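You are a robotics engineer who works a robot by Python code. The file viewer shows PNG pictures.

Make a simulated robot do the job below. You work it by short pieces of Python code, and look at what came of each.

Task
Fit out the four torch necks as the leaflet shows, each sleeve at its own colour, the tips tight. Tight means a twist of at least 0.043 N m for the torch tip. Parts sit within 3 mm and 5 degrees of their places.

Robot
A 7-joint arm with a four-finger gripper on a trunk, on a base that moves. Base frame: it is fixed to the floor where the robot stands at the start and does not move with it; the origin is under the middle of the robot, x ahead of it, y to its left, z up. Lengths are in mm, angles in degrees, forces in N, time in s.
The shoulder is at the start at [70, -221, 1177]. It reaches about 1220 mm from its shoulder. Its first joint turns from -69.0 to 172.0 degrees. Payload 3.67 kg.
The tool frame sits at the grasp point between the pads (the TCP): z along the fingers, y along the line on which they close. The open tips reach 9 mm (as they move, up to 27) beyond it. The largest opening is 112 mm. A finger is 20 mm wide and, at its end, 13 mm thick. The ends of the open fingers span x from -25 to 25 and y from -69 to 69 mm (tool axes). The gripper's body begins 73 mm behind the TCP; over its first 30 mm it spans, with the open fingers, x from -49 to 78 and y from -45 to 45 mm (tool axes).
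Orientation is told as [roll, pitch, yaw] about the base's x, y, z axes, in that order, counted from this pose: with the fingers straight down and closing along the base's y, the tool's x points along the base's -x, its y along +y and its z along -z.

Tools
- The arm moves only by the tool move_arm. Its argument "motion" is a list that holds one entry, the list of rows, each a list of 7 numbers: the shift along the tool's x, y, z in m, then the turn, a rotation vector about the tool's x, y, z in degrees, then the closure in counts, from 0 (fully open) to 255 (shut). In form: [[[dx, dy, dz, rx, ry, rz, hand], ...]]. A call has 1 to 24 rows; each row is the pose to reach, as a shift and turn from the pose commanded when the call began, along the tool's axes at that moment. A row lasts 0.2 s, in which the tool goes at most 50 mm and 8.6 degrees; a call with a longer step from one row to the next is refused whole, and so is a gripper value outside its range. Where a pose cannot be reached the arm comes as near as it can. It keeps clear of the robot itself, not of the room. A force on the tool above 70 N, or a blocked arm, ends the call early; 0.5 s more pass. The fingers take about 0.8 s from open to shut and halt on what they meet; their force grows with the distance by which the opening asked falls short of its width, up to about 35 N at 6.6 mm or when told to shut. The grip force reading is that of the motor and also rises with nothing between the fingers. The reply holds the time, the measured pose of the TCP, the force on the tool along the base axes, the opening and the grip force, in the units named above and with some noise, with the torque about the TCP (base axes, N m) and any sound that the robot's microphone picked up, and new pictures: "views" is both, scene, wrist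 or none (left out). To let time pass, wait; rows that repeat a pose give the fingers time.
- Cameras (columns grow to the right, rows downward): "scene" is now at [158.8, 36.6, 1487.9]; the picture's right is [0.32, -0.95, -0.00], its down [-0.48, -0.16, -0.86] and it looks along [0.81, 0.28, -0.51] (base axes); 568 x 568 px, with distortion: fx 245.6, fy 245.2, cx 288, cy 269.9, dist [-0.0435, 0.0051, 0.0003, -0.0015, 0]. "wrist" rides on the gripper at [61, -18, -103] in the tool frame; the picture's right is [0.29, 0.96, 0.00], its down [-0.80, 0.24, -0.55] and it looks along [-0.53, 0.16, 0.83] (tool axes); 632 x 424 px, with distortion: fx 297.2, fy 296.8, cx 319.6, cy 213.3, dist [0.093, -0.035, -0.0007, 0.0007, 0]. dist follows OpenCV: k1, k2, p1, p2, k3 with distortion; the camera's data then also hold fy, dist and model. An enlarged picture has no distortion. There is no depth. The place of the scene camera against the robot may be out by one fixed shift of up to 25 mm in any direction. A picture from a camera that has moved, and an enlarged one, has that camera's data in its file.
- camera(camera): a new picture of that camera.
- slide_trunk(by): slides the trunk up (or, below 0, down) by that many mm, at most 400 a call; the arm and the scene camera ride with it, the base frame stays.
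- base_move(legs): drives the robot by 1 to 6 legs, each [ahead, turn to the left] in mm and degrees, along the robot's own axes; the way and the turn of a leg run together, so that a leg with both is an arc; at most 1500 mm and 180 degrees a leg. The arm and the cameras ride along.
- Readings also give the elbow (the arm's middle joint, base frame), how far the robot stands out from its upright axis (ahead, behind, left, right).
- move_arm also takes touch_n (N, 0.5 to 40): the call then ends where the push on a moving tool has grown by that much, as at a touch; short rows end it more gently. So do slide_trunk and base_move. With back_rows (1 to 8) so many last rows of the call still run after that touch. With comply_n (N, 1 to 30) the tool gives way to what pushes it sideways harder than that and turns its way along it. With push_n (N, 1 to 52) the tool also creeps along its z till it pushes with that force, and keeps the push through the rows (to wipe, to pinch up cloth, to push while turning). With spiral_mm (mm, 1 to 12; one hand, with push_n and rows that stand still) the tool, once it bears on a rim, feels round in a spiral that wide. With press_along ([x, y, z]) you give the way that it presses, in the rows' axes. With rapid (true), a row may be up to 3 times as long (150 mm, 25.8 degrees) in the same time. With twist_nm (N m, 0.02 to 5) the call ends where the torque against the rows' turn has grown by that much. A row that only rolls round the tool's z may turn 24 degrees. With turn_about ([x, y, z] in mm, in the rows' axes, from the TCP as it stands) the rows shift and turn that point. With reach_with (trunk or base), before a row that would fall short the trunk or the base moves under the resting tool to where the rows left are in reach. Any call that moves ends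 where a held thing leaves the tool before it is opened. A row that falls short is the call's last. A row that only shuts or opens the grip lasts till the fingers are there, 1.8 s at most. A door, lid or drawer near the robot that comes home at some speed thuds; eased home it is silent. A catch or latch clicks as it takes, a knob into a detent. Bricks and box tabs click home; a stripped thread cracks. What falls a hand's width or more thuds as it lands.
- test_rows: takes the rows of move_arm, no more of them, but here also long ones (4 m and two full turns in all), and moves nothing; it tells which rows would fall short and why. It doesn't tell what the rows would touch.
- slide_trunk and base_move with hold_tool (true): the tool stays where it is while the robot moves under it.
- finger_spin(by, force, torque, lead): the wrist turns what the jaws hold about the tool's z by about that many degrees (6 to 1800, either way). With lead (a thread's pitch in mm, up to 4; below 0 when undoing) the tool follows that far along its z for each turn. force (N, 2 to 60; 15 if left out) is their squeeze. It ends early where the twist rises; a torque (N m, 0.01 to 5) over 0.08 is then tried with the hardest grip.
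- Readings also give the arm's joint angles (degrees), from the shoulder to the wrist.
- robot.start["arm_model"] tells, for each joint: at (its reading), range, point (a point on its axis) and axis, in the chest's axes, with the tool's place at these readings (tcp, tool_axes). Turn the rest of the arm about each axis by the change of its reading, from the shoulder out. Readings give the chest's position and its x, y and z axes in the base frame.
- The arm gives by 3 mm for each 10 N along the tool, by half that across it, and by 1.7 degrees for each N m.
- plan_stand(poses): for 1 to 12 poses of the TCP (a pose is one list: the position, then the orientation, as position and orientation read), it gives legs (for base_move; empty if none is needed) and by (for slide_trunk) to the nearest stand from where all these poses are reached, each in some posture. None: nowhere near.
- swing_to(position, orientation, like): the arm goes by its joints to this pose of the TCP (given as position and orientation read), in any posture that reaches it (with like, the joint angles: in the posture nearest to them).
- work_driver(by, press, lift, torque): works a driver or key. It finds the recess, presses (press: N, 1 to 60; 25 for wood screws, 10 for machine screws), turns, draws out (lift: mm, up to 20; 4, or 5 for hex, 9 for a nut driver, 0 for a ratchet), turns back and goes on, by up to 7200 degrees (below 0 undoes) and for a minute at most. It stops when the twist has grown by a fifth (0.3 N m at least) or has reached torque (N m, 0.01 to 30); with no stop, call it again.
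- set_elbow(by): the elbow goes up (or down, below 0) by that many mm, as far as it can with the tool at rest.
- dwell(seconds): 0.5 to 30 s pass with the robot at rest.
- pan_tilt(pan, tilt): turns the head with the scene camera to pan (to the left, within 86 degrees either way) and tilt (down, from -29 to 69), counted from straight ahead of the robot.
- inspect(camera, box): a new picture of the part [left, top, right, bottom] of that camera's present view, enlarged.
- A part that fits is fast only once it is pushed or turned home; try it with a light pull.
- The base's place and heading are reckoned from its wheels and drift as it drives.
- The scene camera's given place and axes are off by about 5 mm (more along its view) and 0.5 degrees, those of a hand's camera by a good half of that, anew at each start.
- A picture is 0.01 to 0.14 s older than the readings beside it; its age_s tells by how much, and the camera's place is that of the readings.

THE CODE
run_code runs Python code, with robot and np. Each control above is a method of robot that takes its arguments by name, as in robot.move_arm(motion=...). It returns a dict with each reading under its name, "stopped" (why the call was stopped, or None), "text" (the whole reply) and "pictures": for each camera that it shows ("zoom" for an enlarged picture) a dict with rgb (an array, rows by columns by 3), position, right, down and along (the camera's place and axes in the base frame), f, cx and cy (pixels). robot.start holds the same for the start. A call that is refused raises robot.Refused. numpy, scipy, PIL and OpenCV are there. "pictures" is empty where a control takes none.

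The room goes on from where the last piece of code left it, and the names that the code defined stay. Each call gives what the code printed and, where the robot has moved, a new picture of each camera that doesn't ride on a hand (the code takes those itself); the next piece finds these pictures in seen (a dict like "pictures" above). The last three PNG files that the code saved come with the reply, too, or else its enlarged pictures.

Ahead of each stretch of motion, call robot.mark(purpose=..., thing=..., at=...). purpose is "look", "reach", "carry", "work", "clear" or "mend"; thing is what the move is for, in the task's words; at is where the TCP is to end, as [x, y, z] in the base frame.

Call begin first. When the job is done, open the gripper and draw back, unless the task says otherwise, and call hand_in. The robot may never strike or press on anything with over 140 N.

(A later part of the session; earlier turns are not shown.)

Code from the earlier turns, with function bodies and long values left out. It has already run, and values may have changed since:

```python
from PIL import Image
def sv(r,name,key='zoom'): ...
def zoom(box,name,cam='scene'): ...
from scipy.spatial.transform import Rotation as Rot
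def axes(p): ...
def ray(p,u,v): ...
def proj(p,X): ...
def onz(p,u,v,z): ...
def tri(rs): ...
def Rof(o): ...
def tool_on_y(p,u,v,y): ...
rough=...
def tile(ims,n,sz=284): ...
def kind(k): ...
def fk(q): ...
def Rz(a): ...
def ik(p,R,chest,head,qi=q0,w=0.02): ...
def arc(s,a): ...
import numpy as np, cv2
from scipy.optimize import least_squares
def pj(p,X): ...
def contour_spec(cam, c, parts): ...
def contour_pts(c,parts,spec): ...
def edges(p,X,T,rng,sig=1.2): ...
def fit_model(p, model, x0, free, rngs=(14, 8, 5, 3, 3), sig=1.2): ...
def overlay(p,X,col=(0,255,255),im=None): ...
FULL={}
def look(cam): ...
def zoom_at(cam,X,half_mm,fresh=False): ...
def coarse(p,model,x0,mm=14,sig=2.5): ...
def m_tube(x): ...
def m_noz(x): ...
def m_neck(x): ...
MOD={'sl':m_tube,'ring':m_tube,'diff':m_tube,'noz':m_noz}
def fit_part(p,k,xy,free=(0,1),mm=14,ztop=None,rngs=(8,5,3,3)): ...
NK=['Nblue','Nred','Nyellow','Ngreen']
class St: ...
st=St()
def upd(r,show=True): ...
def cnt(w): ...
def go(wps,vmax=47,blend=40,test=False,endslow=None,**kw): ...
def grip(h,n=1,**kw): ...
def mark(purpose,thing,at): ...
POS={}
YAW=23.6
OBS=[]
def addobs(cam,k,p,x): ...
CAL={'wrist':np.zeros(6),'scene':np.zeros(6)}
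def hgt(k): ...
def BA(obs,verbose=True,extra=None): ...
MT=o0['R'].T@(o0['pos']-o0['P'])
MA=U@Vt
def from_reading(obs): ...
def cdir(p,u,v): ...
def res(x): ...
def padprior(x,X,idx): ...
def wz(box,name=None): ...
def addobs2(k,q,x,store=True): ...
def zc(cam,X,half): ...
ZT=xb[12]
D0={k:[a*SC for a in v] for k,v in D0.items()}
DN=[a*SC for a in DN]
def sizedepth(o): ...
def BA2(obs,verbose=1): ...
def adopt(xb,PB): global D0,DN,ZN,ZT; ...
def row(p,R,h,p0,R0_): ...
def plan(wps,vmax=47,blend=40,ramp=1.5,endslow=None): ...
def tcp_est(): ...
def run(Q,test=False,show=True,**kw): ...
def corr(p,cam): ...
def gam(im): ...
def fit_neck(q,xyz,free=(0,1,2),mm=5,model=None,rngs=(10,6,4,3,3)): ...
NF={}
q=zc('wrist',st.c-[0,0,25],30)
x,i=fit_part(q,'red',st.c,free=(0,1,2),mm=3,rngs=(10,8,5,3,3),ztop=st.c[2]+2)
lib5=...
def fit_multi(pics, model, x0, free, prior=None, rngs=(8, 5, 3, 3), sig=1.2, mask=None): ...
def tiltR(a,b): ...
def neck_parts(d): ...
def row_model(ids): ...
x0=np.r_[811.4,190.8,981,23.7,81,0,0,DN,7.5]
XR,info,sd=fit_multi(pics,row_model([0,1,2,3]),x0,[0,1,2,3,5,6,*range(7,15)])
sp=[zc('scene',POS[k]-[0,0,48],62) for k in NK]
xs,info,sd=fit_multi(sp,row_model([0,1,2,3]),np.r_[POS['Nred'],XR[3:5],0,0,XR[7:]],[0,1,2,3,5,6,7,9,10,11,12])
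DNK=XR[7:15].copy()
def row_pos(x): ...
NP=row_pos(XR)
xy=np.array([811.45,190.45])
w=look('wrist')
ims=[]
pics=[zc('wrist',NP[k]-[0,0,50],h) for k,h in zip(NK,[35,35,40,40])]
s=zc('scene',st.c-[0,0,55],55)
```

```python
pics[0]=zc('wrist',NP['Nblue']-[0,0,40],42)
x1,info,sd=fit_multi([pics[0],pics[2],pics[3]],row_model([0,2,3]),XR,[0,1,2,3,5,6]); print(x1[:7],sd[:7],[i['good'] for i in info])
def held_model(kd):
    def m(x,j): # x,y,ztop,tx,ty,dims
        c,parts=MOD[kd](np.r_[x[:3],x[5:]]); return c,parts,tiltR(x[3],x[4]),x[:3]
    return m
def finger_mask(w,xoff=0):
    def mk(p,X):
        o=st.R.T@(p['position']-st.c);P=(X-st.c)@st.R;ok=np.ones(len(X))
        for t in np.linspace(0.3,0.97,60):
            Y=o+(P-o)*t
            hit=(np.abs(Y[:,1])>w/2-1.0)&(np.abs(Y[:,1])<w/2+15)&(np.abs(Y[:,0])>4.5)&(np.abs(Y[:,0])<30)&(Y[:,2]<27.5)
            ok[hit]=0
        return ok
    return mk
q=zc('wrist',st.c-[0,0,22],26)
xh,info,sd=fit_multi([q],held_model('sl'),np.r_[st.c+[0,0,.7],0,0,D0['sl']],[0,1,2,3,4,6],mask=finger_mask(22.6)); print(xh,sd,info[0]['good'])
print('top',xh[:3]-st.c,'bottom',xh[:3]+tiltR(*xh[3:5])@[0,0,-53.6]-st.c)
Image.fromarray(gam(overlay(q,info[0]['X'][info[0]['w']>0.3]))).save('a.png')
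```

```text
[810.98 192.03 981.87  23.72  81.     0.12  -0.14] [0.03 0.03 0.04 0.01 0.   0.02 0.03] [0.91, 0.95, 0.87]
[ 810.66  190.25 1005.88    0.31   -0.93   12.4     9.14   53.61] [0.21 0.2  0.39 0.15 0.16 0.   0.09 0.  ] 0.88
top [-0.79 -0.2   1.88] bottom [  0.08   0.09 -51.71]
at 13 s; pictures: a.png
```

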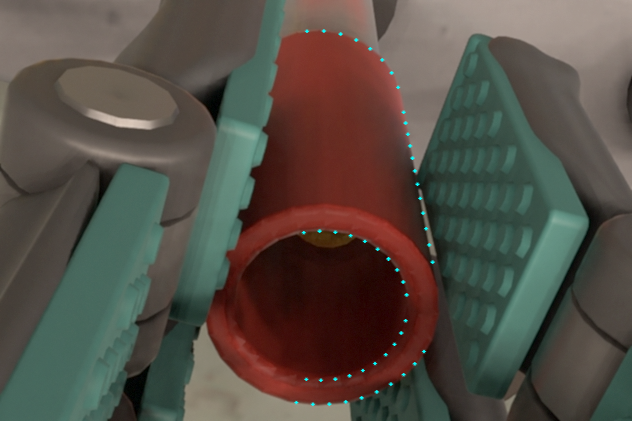

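```python
xy=np.array([811.0,191.9])
def descend(xy,z,yaw=None,first=1.5,step=5,**kw):
    o=st.co.copy() if yaw is None else np.array([0,0,yaw])
    z0=st.c[2]-first; n=max(1,int(np.ceil((z0-z)/step)))
    Q=[np.r_[xy,z0,o,st.hand]]+[np.r_[xy,zz,o,st.hand] for zz in np.linspace(z0,z,n+1)[1:]]
    return run(np.array(Q),**kw)
r=descend(xy,943.6,touch_n=10)
s=zc('scene',np.r_[NP['Nred'][:2],935],60); Image.fromarray(gam(s['rgb'])).save('a.png')
pics=[zc('wrist',NP[k]-[0,0,55],h) for k,h in zip(NK,[45,35,45,45])]
w=look('wrist'); Image.fromarray(gam(w['rgb'])).save('b.png')
```

```text
t 16.8 p [810.3, 191.3, 948.3] o [0.1, -0.2, 23.6] F [-1.2, -0.9, 0.5] T [0.02, 0.04, 0.03] w 22.6 ff 34.5 q [150  18   0 127 -37 -26  41] stop stopped in row 13: the force on the tool changed by as much as was asked; the commanded pose now lies on the row's line, as far along as the tool got joints allow a turn about the tool's z of: [190.0, -240.0] stopped in row 13: the force on the tool changed by as much as was asked; the commanded pose now lies on the row's line, as far along as the tool got
  cmd reset [810.61 191.94 946.98]
  cmd [810.61 191.94 946.98] read-cmd [-0.31 -0.64  1.32] cam-cmd [ 0.31  0.64 -1.32]
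at 17 s; pictures: scene, a.png, b.png
```

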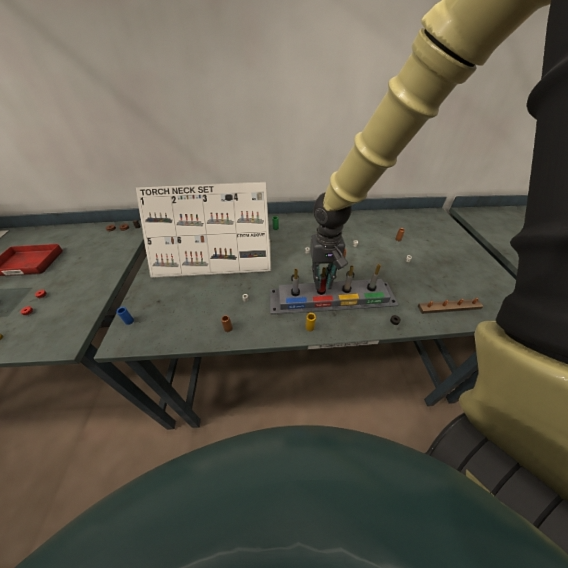

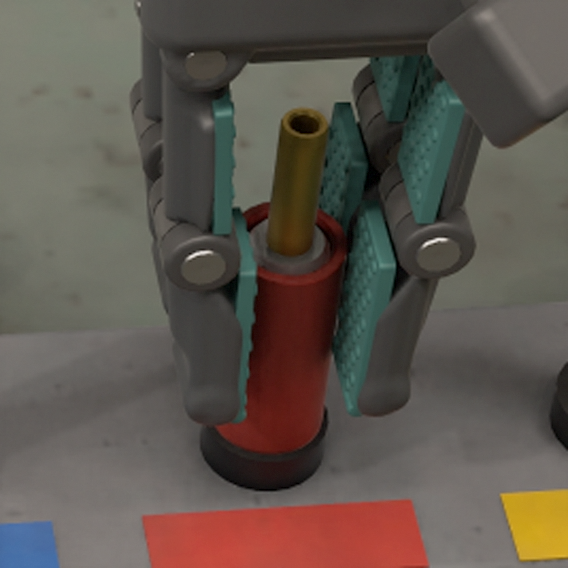

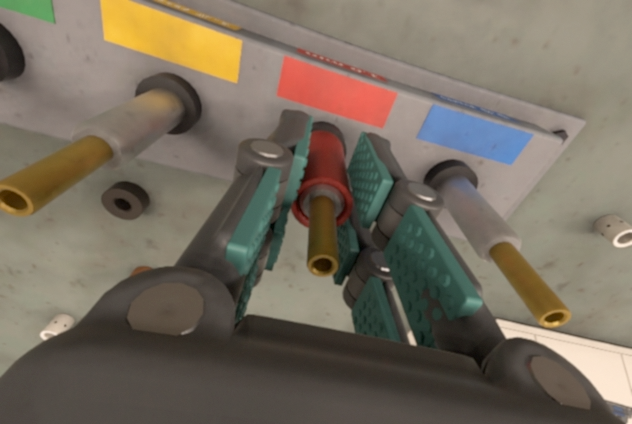

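```python
st.c[:2]=xy; FULL.clear()
pics=[zc('wrist',NP[k]-[0,0,40],h) for k,h in zip(NK,[52,25,52,45])]
pics[1]=zc('wrist',NP['Nred']-[0,0,20],20)
x2,info,sd=fit_multi([pics[0],pics[2]],row_model([0,2]),x1,[0,1,2,3,5,6]); print(x2[:7],sd[:7],[i['good'] for i in info])
ims=[overlay(pics[0],info[0]['X']),overlay(pics[2],info[1]['X'])]
def brass_model(x,j): 
    d=DNK; return x[:3],[('circ',d[0]-0.1,-0.5,'far',14),('circ',d[1],-0.6,'all',16),('side',d[0],-3,d[0],-d[2]+4,14),('circ',d[0],-d[2],'near',8),('circ',d[7],-d[2],'near',10)],tiltR(*x[3:5]),x[:3]
x3,info,sd=fit_multi([pics[1]],brass_model,np.r_[x2[:3],x2[5:7]],[0,1,2]); print(x3,sd,info[0]['good']); ims.append(overlay(pics[1],info[0]['X']))
q=zc('wrist',st.c-[0,0,22],26)
xh,info,sd=fit_multi([q],held_model('sl'),np.r_[st.c+[0,0,.7],0,0,D0['sl']],[0,1,2],mask=finger_mask(22.6)); print(xh,sd,info[0]['good']);ims.append(overlay(q,info[0]['X']))
Image.fromarray(np.vstack([np.hstack([cv2.resize(gam(ims[m]),(632,421)) for m in (j,j+1)]) for j in (0,2)])).save('a.png')
print('cmd',st.c,'sleeve top below neck top',x2[2]-xh[2])
```

```text
[810.95 192.63 982.01  23.66  81.     0.07  -0.11] [0.08 0.1  0.06 0.05 0.   0.06 0.06] [0.9, 0.94]
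[810.72 192.47 982.3    0.07  -0.11] [0.09 0.07 0.14 0.   0.  ] 0.93
[811.66 193.15 944.71   0.     0.    12.4    9.23  53.61] [0.13 0.16 0.38 0.   0.   0.   0.   0.  ] 0.79
cmd [811.   191.9  946.98] sleeve top below neck top 37.295045049693954
at 17 s; pictures: a.png
```

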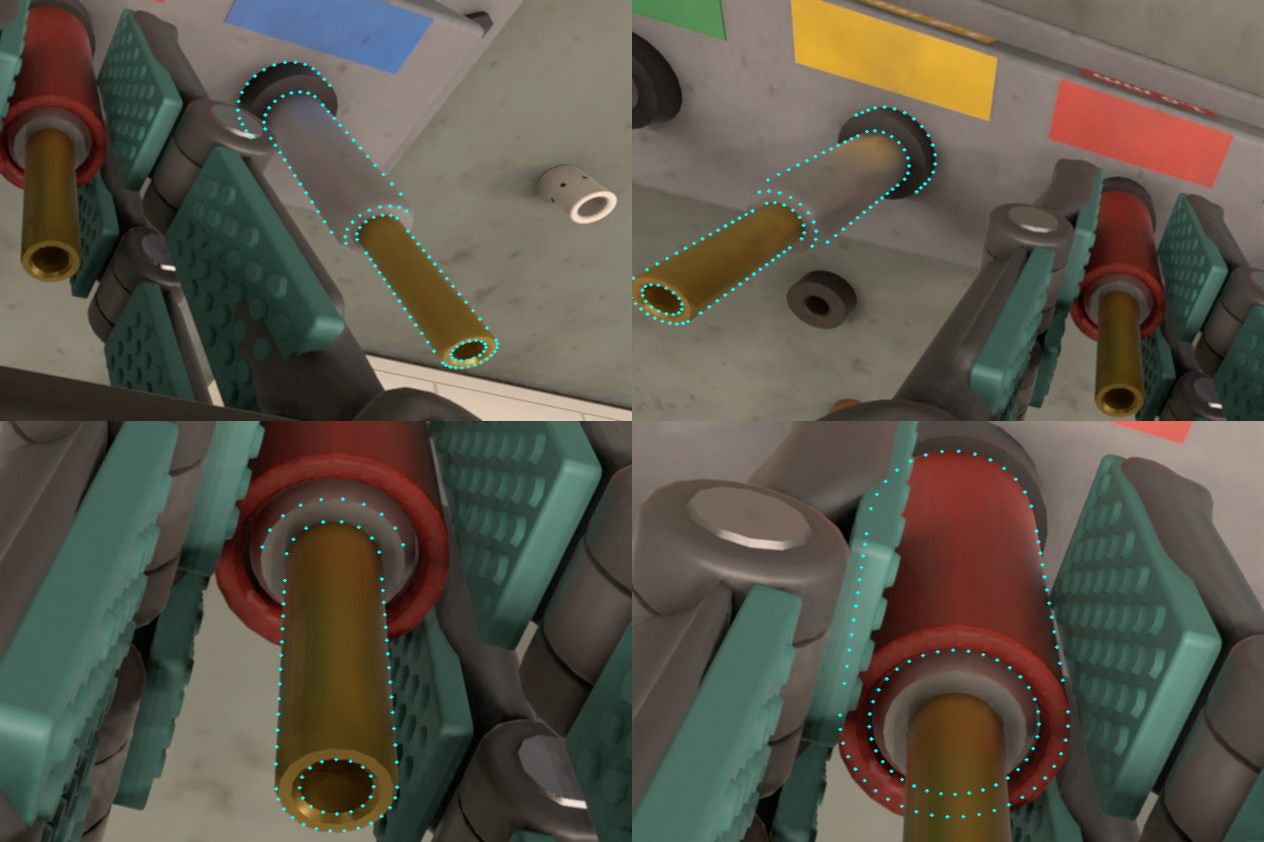

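```python
_run=run
def run(Q,test=False,show=True,**kw):
    n=len(Q);parts=int(np.ceil(n/24));sz=int(np.ceil(n/parts))
    for i in range(0,n,sz):
        ch=Q[i:i+sz];rows=[row(q[:3],Rof(q[3:6]),round(q[6]),st.c,Rof(st.co)) for q in ch]
        if test:
            t=robot.test_rows(motion=[rows])['text']; print('test:',t); return t
        r=upd(robot.move_arm(motion=[rows],**kw),False); 
        if show: brief(r)
        st.hand=round(ch[-1][6])
        if 'push_n' in kw or 'comply_n' in kw:
            st.c=tcp_est(); st.co=st.o.copy(); print('  cmd reset',st.c); break
        if r['stopped']:
            import re
            m=re.search(r'row (\d+)',r['stopped']); j=int(m.group(1))-1 if m else len(ch)-1
            a=np.r_[st.c,st.co] if j==0 else ch[j-1][:6]; b=ch[j][:6]; d=(b-a)[:3]
            if d@d>1e-6: t=((tcp_est()-st.bias-a[:3])@d)/(d@d); t=np.clip(t,-1,1)
            else: t=0.5
            st.c,st.co=(a+(b-a)*t)[:3],(a+(b-a)*np.clip(t,0,1))[3:]; st.hand=round(ch[j][6]); break
        st.c,st.co=ch[-1][:3].copy(),ch[-1][3:6].copy()
    if show: print('  cmd',st.c,'read-cmd',st.p-st.c,'cam-cmd',2*tcp_est()-st.p-st.c)
    return r
st.bias=np.zeros(3)
def brief(r):
    known=('t:','position','orientation','force:','ft_torque','grip_width','finger_force','joint angles','elbow','trunk travel','robot x','stands out','chest','head pan','joints allow','stopped in')
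    extra=[l for l in r['text'].split('\n') if not l.startswith(known)]
    print('t',r['t'],'p',r['position'],'o',r['orientation'],'F',r['force'],'T',r['ft_torque'],'w',r['grip_width'],'ff',r['finger_force'],'q',np.round(r['joint angles']).astype(int),'trunk',r['trunk travel left (down, up)'][1],'| stop:',r['stopped'],*extra)
def grip(h,n=1,**kw):
    r=upd(robot.move_arm(motion=[[[0,0,0,0,0,0,float(h)]]*n],**kw),False); brief(r); st.hand=h; return r
def with_first(h,f):
    h0=st.hand; st.hand=h; Q=f(); st.hand=h0
    return np.vstack([np.r_[st.c,st.co,h],Q])
def to_pick(tgt,wopen,wrel,zup,yaw=YAW,zover=None,via=(),blend=None):
    # let go, rise, travel and come down on tgt
    zover=tgt[2]+110 if zover is None else zover
    wps=[(np.r_[st.c[:2],zup],st.co[2],cnt(max(wrel,wopen)))]+[(np.array(v[:3],float),v[3] if len(v)>3 else yaw,None) for v in via]+[(np.r_[tgt[:2],zover],yaw,cnt(wopen)),(np.array(tgt,float),yaw,None)]
    return with_first(cnt(wrel),lambda:plan(wps,blend=blend or [35]+[60]*len(via)+[55],endslow=2.5))
tgt=np.r_[POS['blue'][:2],902]
Q=to_pick(tgt,48,38,1062); print(Q[:,[0,1,2,6]]); t=run(Q,test=True)
```

```text
[[ 811.    191.9   946.98  168.  ]
 [ 811.    191.9   962.08  165.11]
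 [ 811.    191.9  1007.4   156.44]
 [ 807.55  198.33 1051.05  147.97]
 [ 787.19  236.28 1057.68  146.  ]
 [ 765.84  276.06 1053.8   146.  ]
 [ 744.49  315.84 1049.93  146.  ]
 [ 723.14  355.62 1046.05  146.  ]
 [ 701.79  395.41 1042.17  146.  ]
 [ 680.44  435.19 1038.3   146.  ]
 [ 659.09  474.97 1034.42  146.  ]
 [ 637.74  514.76 1030.55  146.  ]
 [ 616.39  554.54 1026.67  146.  ]
 [ 595.05  594.32 1022.8   146.  ]
 [ 573.7   634.11 1018.92  146.  ]
 [ 552.5   673.6  1013.03  146.  ]
 [ 537.48  701.59  983.13  146.  ]
 [ 535.57  705.14  938.25  146.  ]
 [ 535.57  705.14  911.06  146.  ]
 [ 535.57  705.14  902.    146.  ]]
test: every row is in reach
at 17 s; pictures: scene
```

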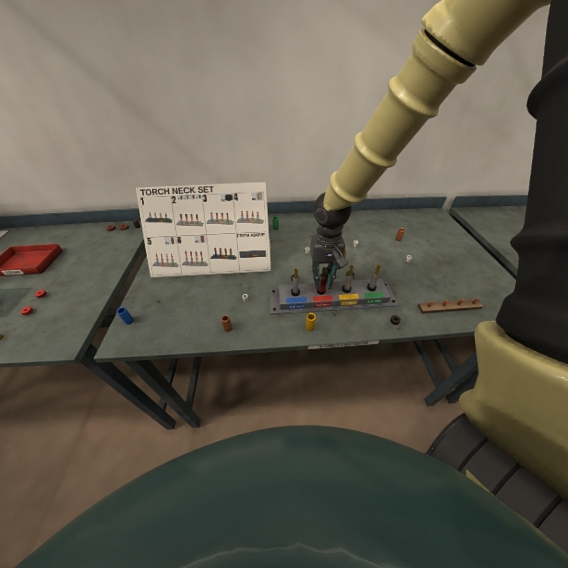

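```python
def release_and_reach(prev,name,Q):
    mark('clear',prev,st.c); grip(Q[0][6])
    mark('reach',name,Q[-1][:3]); return run(Q[1:])
def check_part(k,ztop=None,xy=None,half=None,mm=5,save='a.png',w=None):
    kd=kind(k);h=D0[kd][2];ztop=ZT+h if ztop is None else ztop;xy=st.c[:2] if xy is None else xy
    q=zc('wrist',np.r_[xy,ztop-h/2],half or {'sl':30,'noz':30,'ring':20,'diff':17}[kd])
    x0=coarse(q,MOD[kd],np.r_[xy,ztop,D0[kd]],mm)
    x,info,sd=fit_multi([q],held_model(kd),np.r_[x0[:3],0,0,D0[kd]],[0,1,2],rngs=(12,8,5,3,3),mask=finger_mask(w or st.r['grip_width']))
    print(k,x[:3],'sd',sd[:3],'good',info[0]['good'],'tool',st.R.T@(x[:3]-st.c),'table',round(x[2]-h,2))
    if save: Image.fromarray(gam(overlay(q,info[0]['X'][info[0]['w']>0.2]))).save(save)
    return x[:3]
release_and_reach('red sleeve','blue sleeve',Q)
X=check_part('blue')
```

```text
t 17.4 p [812.0, 192.9, 947.2] o [0.1, -0.2, 23.6] F [1.1, -0.1, -0.2] T [-0.02, 0.01, -0.01] w 37.6 ff 0.1 q [149  18   0 126 -37 -26  41] trunk 215.0 | stop: None mean force: [-0.96, -0.54, 0.41]
t 21.7 p [534.0, 706.3, 900.0] o [0.0, 0.2, 23.7] F [-0.4, 0.0, -0.2] T [-0.01, 0.01, 0.01] w 48.0 ff 0.0 q [123 -16  42  84 -37 -48  78] trunk 215.0 | stop: None
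  cmd [535.57 705.14 902.  ] read-cmd [-1.57  1.16 -2.  ] cam-cmd [-0.32  0.17 -1.51]
blue [535.33 704.86 904.88] sd [0.08 0.07 0.18] good 0.82 tool [ 0.35 -0.16 -2.88] table 851.27
at 22 s; pictures: scene, a.png
```

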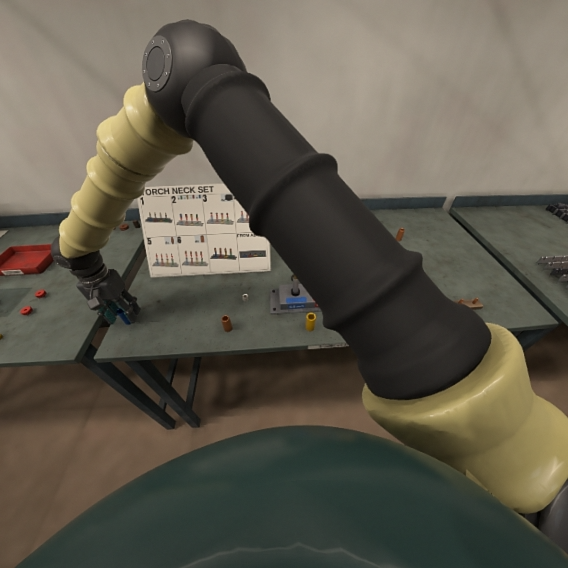

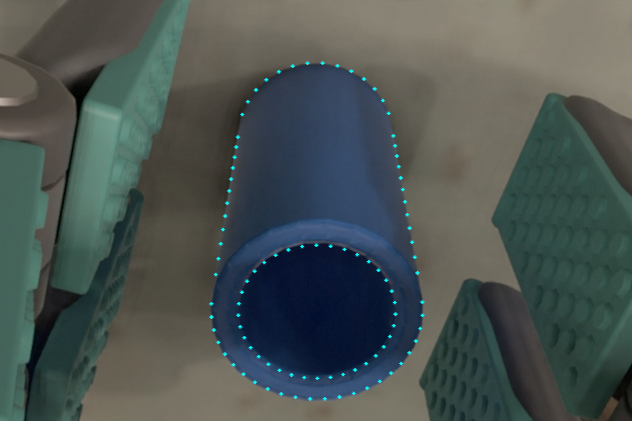

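```python
XN=x2.copy(); XN[:3]=[811.0,192.2,981.9]; NP=row_pos(XN)
def carry(name,xy,zend,zover,zlift=None,yaw=YAW,via=(),at=None,blend=None,endslow=3,test=False):
    zlift=zover if zlift is None else zlift
    wps=[(np.r_[st.c[:2],zlift],st.co[2],None)]+[(np.array(v[:3],float),v[3] if len(v)>3 else yaw,None) for v in via]+[(np.r_[xy,zover],yaw,None),(np.r_[xy,zend],yaw,None)]
    Q=plan(wps,blend=blend or [70]+[60]*len(via)+[22],endslow=endslow)
    t=run(Q,test=True)
    if test or 'every row is in reach' not in t: print(Q); return None
    mark('carry',name,np.r_[xy,zend] if at is None else at); return run(Q)
def see_row(ids,x0,save='a.png',model=None,halfs=None,dz=45):
    np_=row_pos(x0)
    pics=[zc('wrist',np_[NK[j]]-[0,0,dz],(halfs or {}).get(j,45)) for j in ids]
    x,info,sd=fit_multi(pics,(model or row_model)(ids),x0,[0,1,2,3,5,6],prior=[3,3,3,.1,1,.15,.15]+[1]*(len(x0)-7),mask=finger_mask(st.r['grip_width']))
    print('row',x[:7],'sd',sd[:3],[i['good'] for i in info])
    if save: Image.fromarray(np.hstack([cv2.resize(gam(overlay(p,i['X'][i['w']>0.2])),(540,360)) for p,i in zip(pics,info)])).save(save)
    return x
grip(cnt(16))
carry('blue sleeve',NP['Nblue'][:2],1002.5,1068,zlift=1030,at=np.r_[NP['Nblue'][:2],945])
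w=look('wrist'); Image.fromarray(gam(w['rgb'])).save('b.png')
```

```text
t 22.2 p [535.1, 704.7, 899.7] o [0.0, 0.2, 23.7] F [0.7, -0.2, 0.7] T [-0.02, 0.01, 0.02] w 22.3 ff 20.0 q [123 -16  42  84 -37 -48  78] trunk 215.0 | stop: None mean force: [-0.42, 0.02, 0.11]
test: every row is in reach
t 26.0 p [777.0, 266.3, 1001.9] o [-0.1, 0.1, 23.7] F [-0.1, 0.5, -0.2] T [0.0, 0.0, 0.02] w 22.3 ff 27.1 q [148  29  20 124 -54 -45  63] trunk 215.0 | stop: None
  cmd [ 778.49  266.39 1002.5 ] read-cmd [-1.49 -0.09 -0.6 ] cam-cmd [-0.6   1.03  0.17]
at 26 s; pictures: scene, b.png
```

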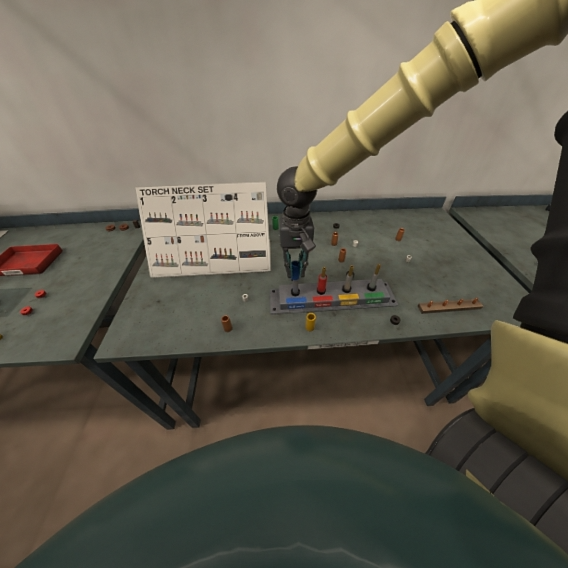

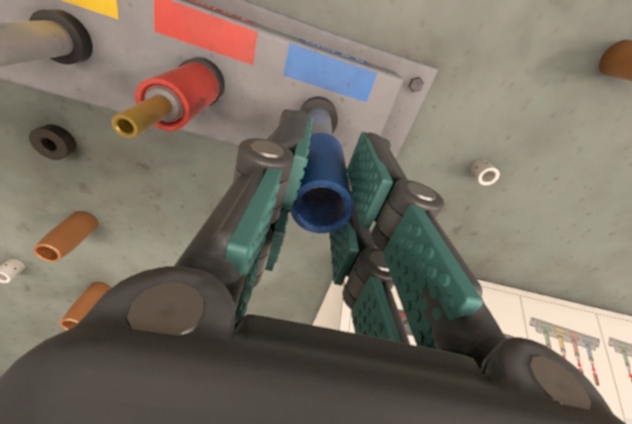

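```python
LV=[0,1,0,0]
def neck_parts_lv(d,lv):
    top=[('circ',d[0]-0.1,-0.5,'far',14),('circ',d[1],-0.6,'all',16)]
    col=[('circ',d[5],-d[4]-d[6],'near',16),('side',d[5],-d[4]-1,d[5],-d[4]-d[6]+1,4)]
    if lv==0: return neck_parts(d)
    if lv==1: return top+[('side',d[0],-3,d[0],-d[2]+4,14),('circ',d[0],-d[2],'near',8),('circ',d[7],-d[2],'near',10)]+col
    if lv==2: return top+[('side',d[0],-2,d[0],-19,14)]+col
    if lv==3: return top+[('side',d[0],-1,d[0],-3,3)]+col
    return col+[('side',12.4,-42,12.4,-86,12),('circ',12.4,-89,'near',10)]
def row_model(ids):
    def m(x,j):
        a=np.radians(x[3]);c=x[:3]+(ids[j]-1)*x[4]*np.array([np.sin(a),-np.cos(a),0])
        return c,neck_parts_lv(x[7:15],LV[ids[j]]),tiltR(x[5],x[6]),x[:3]
    return m
st.held=None  # (x offset, radius, ztop, zbottom) in tool frame
def finger_mask(w,held=True):
    def mk(p,X):
        o=st.R.T@(p['position']-st.c);P=(X-st.c)@st.R;ok=np.ones(len(X))
        for t in np.linspace(0.2,0.98,110):
            Y=o+(P-o)*t; ay=np.abs(Y[:,1])-w/2; ax=np.abs(Y[:,0])
            hit=(ay>-1.0)&(ay<15)&(ax>4.5)&(ax<27)&(Y[:,2]<27.5)&(Y[:,2]>-26)
            hit|=(ay>-1.0)&(ay<27)&(ax<32)&(Y[:,2]<=-14)&(Y[:,2]>-40)
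            hit|=(np.abs(Y[:,1])>min(w/2,15)-1)&(np.abs(Y[:,1])<max(w/2+25,38))&(ax<32)&(Y[:,2]<=-40)
            if held and st.held is not None:
                hx,hr,h0,h1=st.held; hit|=(np.hypot(Y[:,0]-hx,Y[:,1])<hr+0.8)&(Y[:,2]>h0)&(Y[:,2]<h1+0.5)
            ok[hit]=0
        return ok
    return mk
def check_part(k,ztop=None,xy=None,half=None,mm=5,save='a.png',w=None,free=(0,1,2)):
    kd=kind(k);h=D0[kd][2];ztop=ZT+h if ztop is None else ztop;xy=st.c[:2] if xy is None else xy
    q=zc('wrist',np.r_[xy,ztop-h/2],half or {'sl':30,'noz':30,'ring':20,'diff':17}[kd])
    x0=coarse(q,MOD[kd],np.r_[xy,ztop,D0[kd]],mm) if mm else np.r_[xy,ztop]
    x,info,sd=fit_multi([q],held_model(kd),np.r_[x0[:3],0,0,D0[kd]],list(free),rngs=(12,8,5,3,3),mask=finger_mask(w or st.r['grip_width'],False))
    print(k,x[:3],'tilt',x[3:5],'sd',sd[:3],'good',info[0]['good'],'tool',st.R.T@(x[:3]-st.c),'bottom z',round(x[2]-h,2))
    if save: Image.fromarray(gam(overlay(q,info[0]['X'][info[0]['w']>0.2]))).save(save)
    return x[:3]
st.held=(0,12.4,-3,51)
x=see_row([0,1,2],XN,halfs={0:35}); print(row_pos(x)['Nblue']-st.c)
X=check_part('blue',ztop=st.c[2]+2.5,mm=0,save='b.png')
```

```text
row [811.79 190.92 981.41  23.85  81.    -0.    -0.05] sd [0.08 0.04 0.12] [0.93, 0.98, 0.89]
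[  0.54  -1.39 -21.09]
blue [ 779.    267.45 1003.12] tilt [0. 0.] sd [0.12 0.17 0.36] good 0.94 tool [-0.89  0.76 -0.62] bottom z 949.5
at 26 s; pictures: a.png, b.png
```

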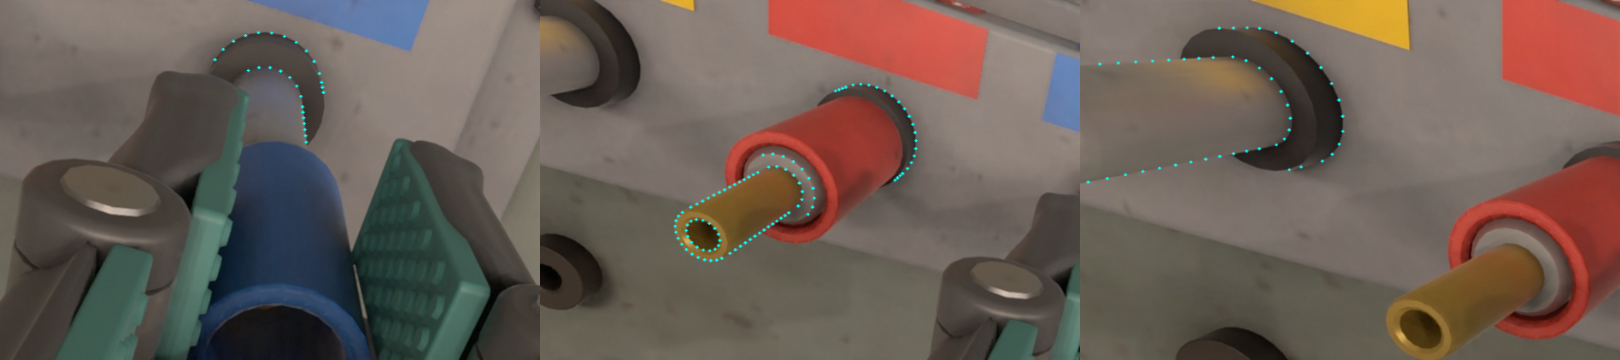

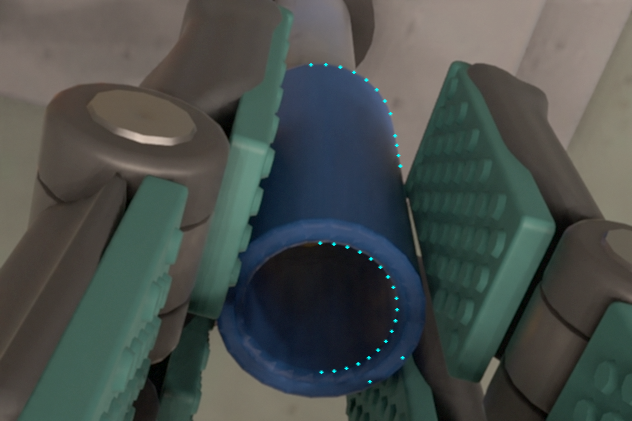

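```python
HOFF=np.array([0,0.35,0])
xy=(row_pos(x)['Nblue']-st.R@HOFF)[:2]
r=descend(xy,943.8,touch_n=10)
LV[0]=1
def shots(k,zc_=935,half=60):
    s=zc('scene',np.r_[NP[k][:2],zc_],half); w=zc('wrist',st.c-[0,0,15],32)
    Image.fromarray(np.hstack([gam(s['rgb']),cv2.resize(gam(w['rgb']),(852,568))])).save('b.png')
shots('Nblue')
x=see_row([0,1],x,halfs={0:25,1:52},dz=30); print(row_pos(x)['Nblue']-st.c)
```

```text
t 28.9 p [778.3, 264.6, 945.2] o [-0.1, 0.2, 23.7] F [0.9, -3.7, 5.8] T [-0.03, 0.01, 0.0] w 22.3 ff 27.2 q [143  27  18 124 -58 -38  66] trunk 215.0 | stop: None
  cmd [779.17 264.68 943.8 ] read-cmd [-0.87 -0.08  1.4 ] cam-cmd [-2.35  0.87  0.66]
row [811.84 190.82 981.45  23.82  81.    -0.01  -0.14] sd [0.07 0.05 0.08] [0.81, 0.94]
[-0.05  0.24 37.65]
at 29 s; pictures: scene, b.png, a.png
```

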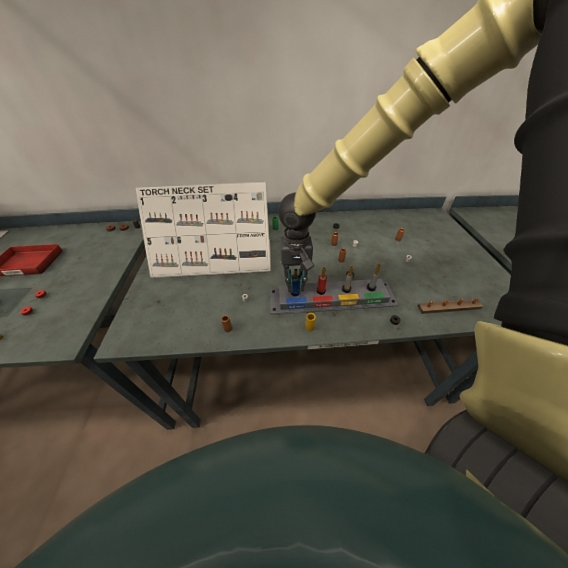

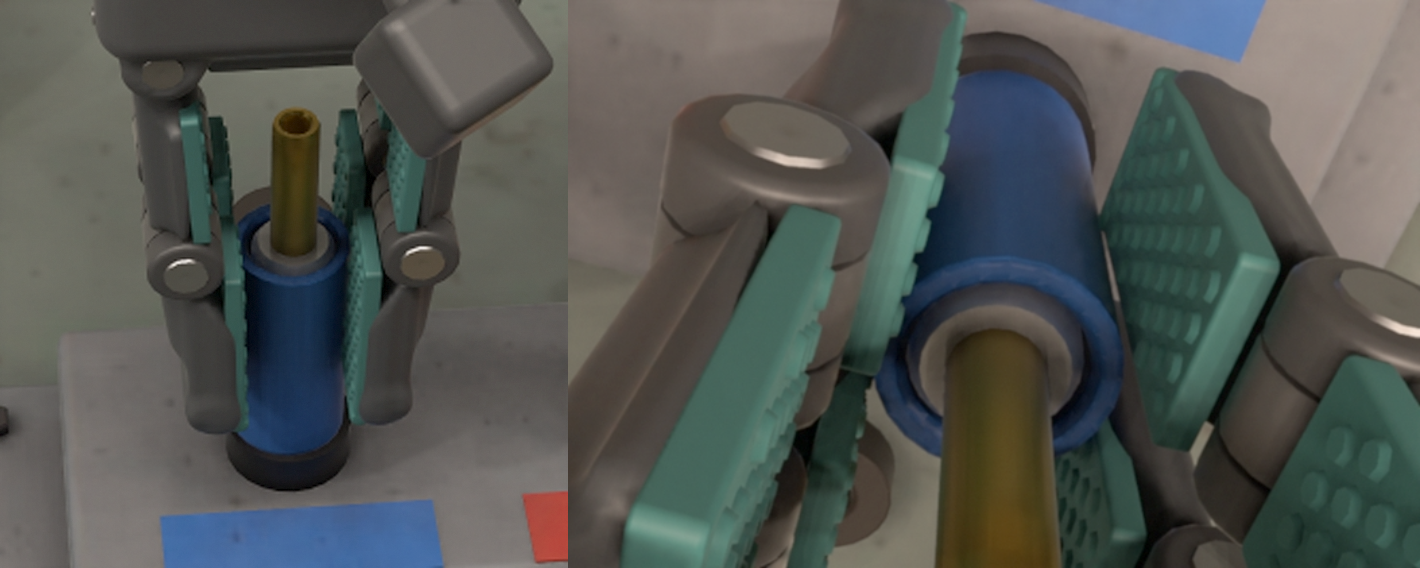

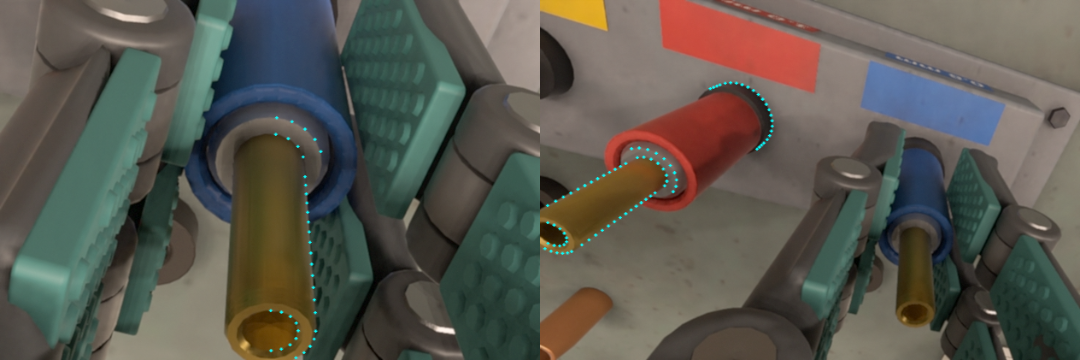

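```python
def finger_mask(w,held=True):
    def mk(p,X):
        o=st.R.T@(p['position']-st.c);P=(X-st.c)@st.R;ok=np.ones(len(X))
        tm=np.clip((30+102)/np.maximum(P[:,2]+102,1),0,1.5) if not(held and st.held) else np.clip((max(30,st.held[3]+2)+102)/np.maximum(P[:,2]+102,1),0,1.5)
        for t in np.linspace(0.1,1,130):
            tt=np.minimum(t*tm,0.985)[:,None]; Y=o+(P-o)*tt; ay=np.abs(Y[:,1])-w/2; ax=np.abs(Y[:,0])
            hit=(ay>-0.8)&(ay<15)&(ax>4.5)&(ax<26+np.clip(-Y[:,2]+10,0,40)*0.1)&(Y[:,2]<27.5)&(Y[:,2]>-28)
            hit|=(ay>3)&(ay<27)&(ax<32)&(Y[:,2]<=-14)&(Y[:,2]>-40)
            yin=w/2+(20-w/2)*(-Y[:,2]-30)/35
            hit|=(np.abs(Y[:,1])>yin-0.5)&(np.abs(Y[:,1])<yin+22)&(ax<28)&(Y[:,2]<=-30)
            hit|=(Y[:,2]<-71)&(Y[:,0]<34)
            if held and st.held is not None:
                hx,hr,h0,h1=st.held; hit|=(np.hypot(Y[:,0]-hx,Y[:,1])<hr+0.8)&(Y[:,2]>h0)&(Y[:,2]<h1+0.5)
            ok[hit]=0
        return ok
    return mk
GONE={'red','blue'}
for k in ('ringC','ringD'): POS.setdefault(k,None)
POS['ringC']=np.array([859.,296,861]); POS['ringD']=np.array([943.,117,861])
def survey(save='a.png',keys=None,mm=8):
    f=corr(look('wrist'),'wrist'); ims=[]; out={}
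    for k in (keys or rough):
        if k in GONE: continue
        kd=kind(k);h=D0[kd][2];c=POS[k].copy();c[2]=ZT+h
        if (c-f['position'])@f['along']<40: continue
        U=proj(f,np.array([c,c-[0,0,h]]))
        if U.min()<14 or U[:,0].max()>618 or U[:,1].max()>400: continue
        cc,parts=MOD[kd](np.r_[c,D0[kd]]);X,_=contour_pts(cc,parts,contour_spec(f['position'],cc,parts))
        if finger_mask(st.r['grip_width'])(f,X).mean()<0.8: continue
        q=zc('wrist',c-[0,0,h/2],{'sl':38,'noz':36,'ring':24,'diff':22}[kd])
        x0=coarse(q,MOD[kd],np.r_[c,D0[kd]],mm)
        x,info,sd=fit_multi([q],held_model(kd),np.r_[x0[:3],0,0,D0[kd]],[0,1,2],prior=[50,50,1.5]+[1]*20,rngs=(10,6,4,3,3),mask=finger_mask(st.r['grip_width']))
        i=info[0]; g=i['good']*(i['w']>0.3).mean()
        print(k,x[:3],'d',x[:3]-POS[k],'good',round(g,2)); ims.append(cv2.resize(gam(overlay(q,i['X'])),(420,280)))
        if g>0.6: addobs2(k,q,np.r_[x[:3],D0[kd]]); out[k]=x[:3]
    if ims and save:
        while len(ims)%3: ims.append(ims[0]*0)
        Image.fromarray(np.vstack([np.hstack(ims[i:i+3]) for i in range(0,len(ims),3)])).save(save)
    return out
x=see_row([0,1],x,halfs={0:25,1:52},dz=30,save='b.png'); print(row_pos(x)['Nblue']-st.c)
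qq=zc('wrist',st.c,30)
for k in NK: addobs2(k,qq,np.r_[row_pos(x)[k],DN]) if k in('Nblue','Nred') else None
o=survey()
xb,PB=BA2(OBS,2)
for k in PB: print(k,PB[k],PB[k]-POS[k])
```

```text
row [811.79 190.79 981.36  23.77  81.    -0.01  -0.23] sd [0.08 0.05 0.13] [0.88, 0.92]
[-0.03  0.24 37.56]
diffC [727.32 412.76 867.16] d [ 0.93 -0.25 -1.13] good 0.76
wrist [-0.21 -0.02  1.67  0.1   0.2   0.13] sd [0.4  0.4  0.89 0.16 0.12 0.13]
scene [-0.88  6.59 -1.6   0.06 -0.07 -0.11]
ZT,ZN,scale [849.67 982.32  -0.48] [1.09 1.03 0.29] cost 11.3
3.9 [ 0.14  0.41 -0.71  0.01 -0.04 -0.05]
6.2 [ 0.4  -0.44  0.47  0.01  0.04  0.01]
8.7 [-0.68  0.26 -0.13  0.01  0.02  0.01]
12.2 [-0.13 -0.81  0.77 -0.04 -0.    0.01]
28.9 [ 0.29  0.52 -0.33  0.04  0.02  0.02]
red 6.2 [ 0.02 -0.03  1.13]
nozC 6.2 [-0.07  0.06 -1.2 ]
diffC 6.2 [ 0.04 -0.06  1.72]
blue 6.2 [ 0.    0.03 -1.43]
red 8.7 [ 0.02 -0.01 -0.05]
Nblue 12.2 [ 0.02 -0.   -0.72]
Nred 12.2 [-0.04 -0.02 -0.71]
Nyellow 12.2 [ 0.    0.01 -0.67]
Ngreen 12.2 [ 0.    0.01 -0.65]
Nblue 28.9 [-0.04 -0.   -0.02]
Nred 28.9 [ 0.03  0.01 -0.17]
diffC 28.9 [0.02 0.   0.41]
Nblue [777.44 265.7  982.32] [-2.42  0.66  1.08]
Ngreen [874.47  45.12 982.32] [-3.2   1.66  1.08]
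Nred [809.81 192.1  982.32] [-2.58  0.83  1.08]
Nyellow [842.14 118.62 982.32] [-2.86  1.24  1.08]
blue [535.02 704.4  903.19] [-0.55 -0.75  0.75]
diffA [1016.49  294.    868.33] [-2.29  0.64  0.28]
diffB [1121.79  124.48  868.33] [-2.92  1.23  0.28]
diffC [725.44 413.29 868.56] [-0.95  0.28  0.27]
diffD [1096.06  -77.8   868.33] [-2.93  2.03  0.28]
green [1128.02  468.05  903.28] [-3.48 -0.37  0.69]
nozA [1014.18  160.37  900.41] [-2.97  1.07  0.65]
nozB [1102.7   205.97  900.4 ] [-3.45  0.84  0.65]
nozC [612.94 413.77 900.09] [-0.69  0.26  0.59]
nozD [1222.7   -41.15  900.4 ] [-4.39  2.03  0.65]
red [585.29 530.34 903.46] [-0.64 -0.16  0.67]
ringA [796.78 -39.41 860.95] [-1.41  1.82  0.19]
ringB [1227.04  221.42  860.94] [-3.23  0.85  0.19]
yellow [693.35 193.22 903.29] [-1.31  1.01  0.69]
at 29 s; pictures: b.png, a.png
```

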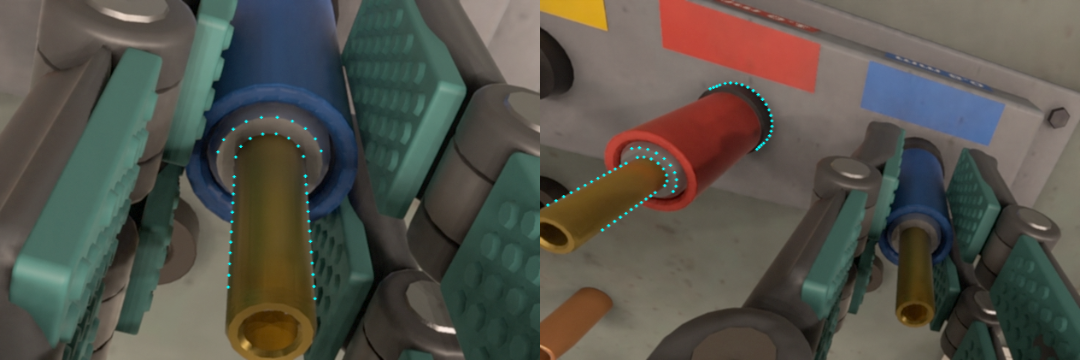

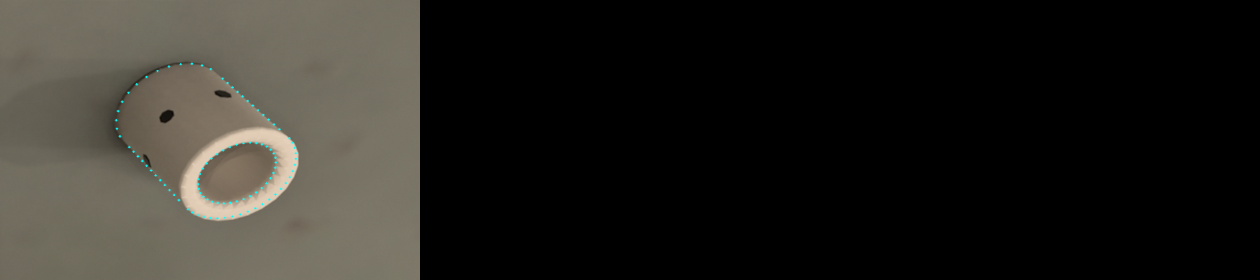

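```python
import inspect as _i
def finger_mask(w,held=True):
    def mk(p,X):
        o=st.R.T@(p['position']-st.c);P=(X-st.c)@st.R;ok=np.ones(len(X))
        tm=np.clip((30+102)/np.maximum(P[:,2]+102,1),0,1.5) if not(held and st.held) else np.clip((max(30,st.held[3]+2)+102)/np.maximum(P[:,2]+102,1),0,1.5)
        for t in np.linspace(0.1,1,130):
            tt=np.minimum(t*tm,0.985)[:,None]; Y=o+(P-o)*tt; ay=np.abs(Y[:,1])-w/2; ax=np.abs(Y[:,0])
            hit=(ay>-0.8)&(ay<15)&(ax>4.5)&(ax<26+np.clip(-Y[:,2]+10,0,40)*0.1)&(Y[:,2]<27.5)&(Y[:,2]>-28)
            hit|=(ay>3)&(ay<27)&(ax<32)&(Y[:,2]<=-14)&(Y[:,2]>-40)
            yin=w/2+(20-w/2)*(-Y[:,2]-30)/35
            hit|=(np.abs(Y[:,1])>yin-0.5)&(np.abs(Y[:,1])<yin+22)&(ax<28)&(Y[:,2]<=-30)
            hit|=(Y[:,2]<-74)&(Y[:,0]<28)
            if held and st.held is not None:
                hx,hr,h0,h1=st.held; hit|=(np.hypot(Y[:,0]-hx,Y[:,1])<hr+0.8)&(Y[:,2]>h0)&(Y[:,2]<h1+0.5)
            ok[hit]=0
        return ok
    return mk
def adopt2(xb,PB,off=(1.2,-0.4,-0.4)):
    CAL['scene']=xb[6:12].copy()
    for k in PB: POS[k]=PB[k]+off
adopt2(xb,PB); ZT=849.6
XN=x.copy(); XN[:3]=[811.4,191.4,981.6]; XN[5:7]=0; XN[3]=23.72; NP=row_pos(XN)
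tgt=np.r_[POS['yellow'][:2],902]
Q=to_pick(tgt,48,38,1050,zover=1030); print(Q[:,[0,1,2,6]]); t=run(Q,test=True)
if 'every row' in t:
    st.held=None
    release_and_reach('blue sleeve','yellow sleeve',Q)
    X=check_part('yellow')
```

```text
[[ 779.17  264.68  943.8   168.  ]
 [ 779.17  264.68  958.49  164.96]
 [ 779.17  264.68 1002.57  155.83]
 [ 769.65  256.59 1042.2   147.15]
 [ 736.64  228.56 1039.95  146.  ]
 [ 706.77  203.19 1021.44  146.  ]
 [ 694.71  192.95  981.33  146.  ]
 [ 694.55  192.82  937.26  146.  ]
 [ 694.55  192.82  910.81  146.  ]
 [ 694.55  192.82  902.    146.  ]]
test: every row is in reach
t 29.9 p [777.2, 266.0, 943.4] o [0.0, 0.2, 23.7] F [-0.1, 0.5, 0.1] T [0.02, -0.01, -0.03] w 38.5 ff 0.1 q [143  27  18 124 -58 -38  66] trunk 214.0 | stop: None mean force: [-0.23, 0.06, 0.0]
t 32.1 p [692.7, 194.4, 900.5] o [0.0, 0.2, 23.7] F [-0.9, -0.1, 0.8] T [0.03, 0.0, 0.0] w 47.7 ff 0.1 q [145  21  10 138 -72 -24  82] trunk 214.0 | stop: None
  cmd [694.55 192.82 902.  ] read-cmd [-1.85  1.58 -1.5 ] cam-cmd [-0.9   1.9  -0.11]
yellow [695.1  192.68 903.44] tilt [0. 0.] sd [0.07 0.06 0.14] good 0.84 tool [-0.45 -0.34 -1.44] bottom z 849.83
at 32 s; pictures: scene, a.png
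```

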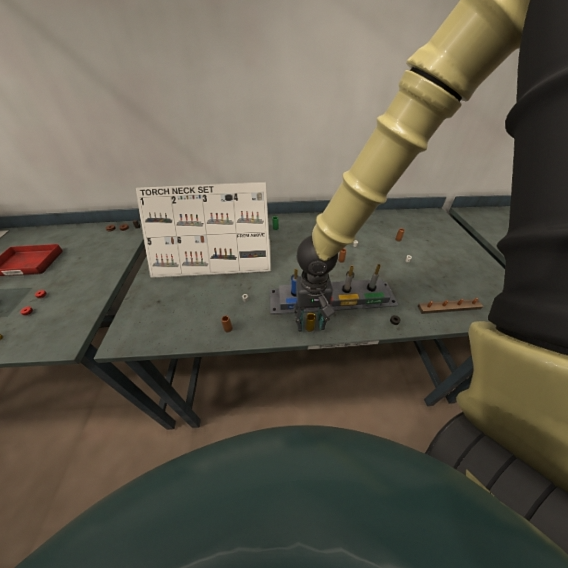

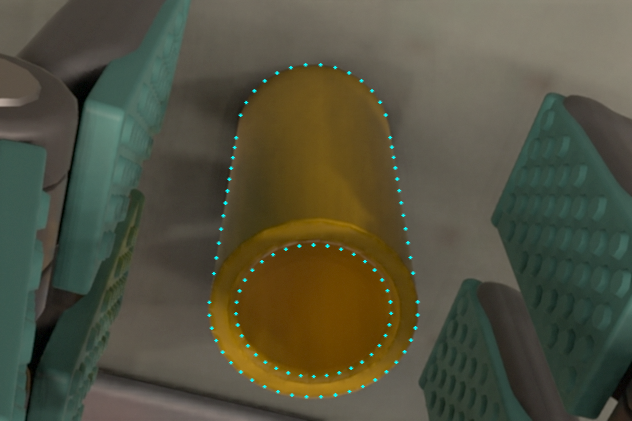

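```python
grip(cnt(16)); GONE.add('yellow'); htop=X[2]-st.c[2]
carry('yellow sleeve',NP['Nyellow'][:2],1003.5,1068,zlift=1058,at=np.r_[NP['Nyellow'][:2],946])
st.held=(0,12.4,-3,52)
x=see_row([1,2,3],XN,halfs={2:35}); print(row_pos(x)['Nyellow']-st.c)
X=check_part('yellow',ztop=st.c[2]+1.5,mm=0,save='b.png')
o=survey('c.png')
```

```text
t 33.6 p [692.4, 194.4, 900.5] o [0.0, 0.2, 23.7] F [0.6, 0.4, 0.0] T [0.01, 0.0, 0.0] w 22.8 ff 33.7 q [145  21  10 138 -72 -24  82] trunk 214.0 | stop: None mean force: [-0.04, -0.13, 0.09]
test: every row is in reach
t 36.1 p [843.9, 118.0, 1005.1] o [0.0, 0.2, 23.7] F [0.0, 0.3, 0.1] T [0.02, -0.01, -0.01] w 22.4 ff 34.2 q [160  43   4 126 -61 -50  51] trunk 214.0 | stop: None
  cmd [ 843.98  117.24 1003.5 ] read-cmd [-0.08  0.76  1.6 ] cam-cmd [0.87 1.77 1.19]
row [809.78 192.48 980.14  23.86  81.     0.07   0.19] sd [0.27 0.16 0.23] [0.91, 0.9, 0.86]
[ -1.45   1.16 -23.36]
yellow [ 843.82  117.72 1005.1 ] tilt [0. 0.] sd [0.1  0.11 0.2 ] good 0.8 tool [-0.03  0.51 -1.6 ] bottom z 951.49
at 36 s; pictures: scene, a.png, b.png
```

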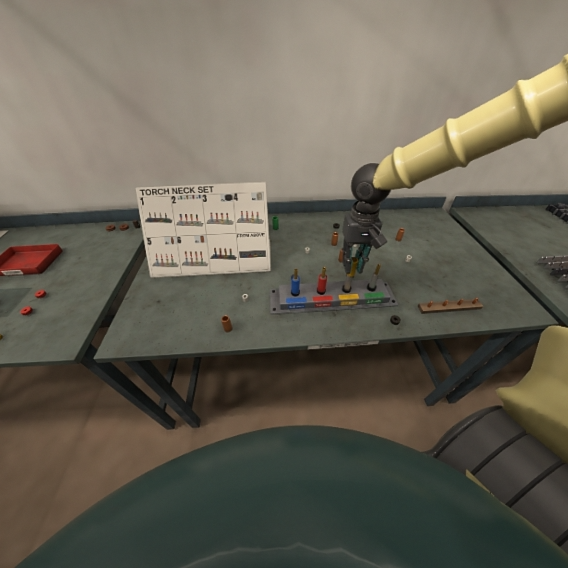

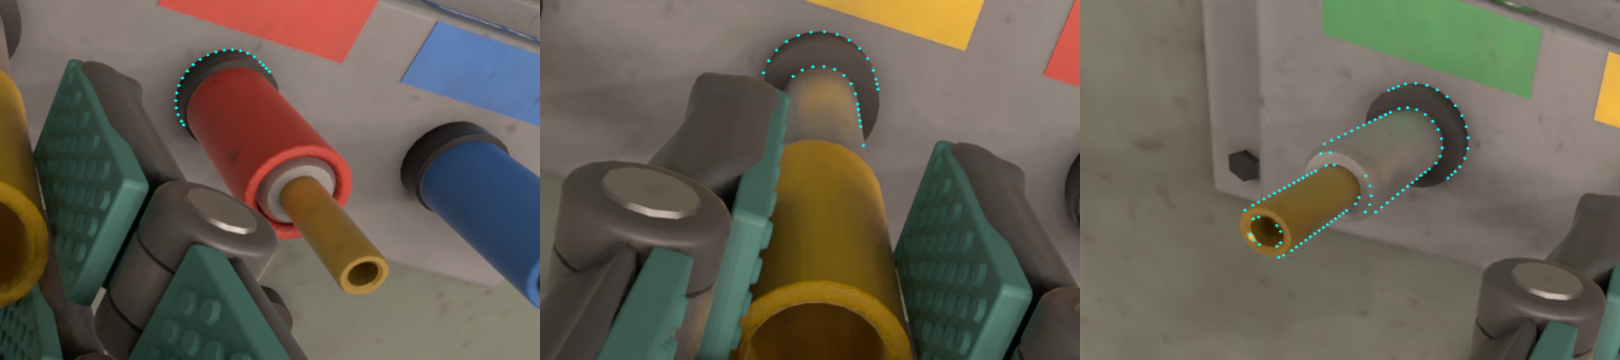

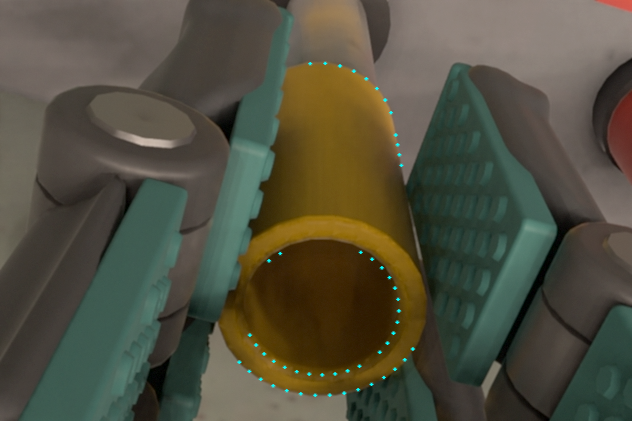

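```python
def finger_mask(w,held=True):
    def mk(p,X):
        o=st.R.T@(p['position']-st.c);P=(X-st.c)@st.R;ok=np.ones(len(X));dz=np.maximum(P[:,2]-o[2],1)
        zmax=max(28,st.held[3]+1) if (held and st.held) else 28
        for z in np.arange(-84,zmax,1.0):
            tt=(z-o[2])/dz; Y=o+(P-o)*tt[:,None]; ay=np.abs(Y[:,1])-w/2; ax=np.abs(Y[:,0]); hit=np.zeros(len(X),bool)
            if -27<z<27.5: hit|=(ay>-0.6)&(ay<(13 if z>-10 else 17))&(ax>4.5)&(ax<25.5+np.clip(-z+10,0,40)*0.1)
            if -36<z<-15: hit|=(np.hypot(ay-12,z+25.5)<9.5)&(ax<31)
            if -74<z<=-28:
                yin=w/2+1+(19-w/2)*(-z-30)/35; hit|=(np.abs(Y[:,1])>yin)&(np.abs(Y[:,1])<yin+17)&(ax<27)
            if z<-74: hit|=(Y[:,0]<31)
            if held and st.held is not None:
                hx,hr,h0,h1=st.held
                if h0<z<h1+0.5: hit|=np.hypot(Y[:,0]-hx,Y[:,1])<hr+0.8
            ok[hit&(tt<0.985)]=0
        return ok
    return mk
f=corr(look('wrist'),'wrist'); G=np.array([(u,v) for u in range(4,632,8) for v in range(4,424,8)],float)
Xg=np.array([onz(f,u,v,850) if ray(f,u,v)[1][2]<-0.05 else st.c+[0,0,500] for u,v in G]); mk=finger_mask(22.4)(f,Xg)
im=gam(f['rgb']).copy()
for (u,v),m in zip(G,mk):
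    if not m: cv2.circle(im,(int(u),int(v)),1,(255,255,0),-1)
Image.fromarray(cv2.resize(im,None,fx=2,fy=2)).save('b.png')
x=see_row([1,2,3],x,halfs={2:35}); print(row_pos(x)['Nyellow']-st.c)
```

```text
row [809.34 192.7  979.67  23.83  81.    -0.01  -0.09] sd [0.04 0.06 0.07] [0.98, 0.88, 0.97]
[ -1.91   1.37 -23.83]
at 36 s; pictures: b.png, a.png
```

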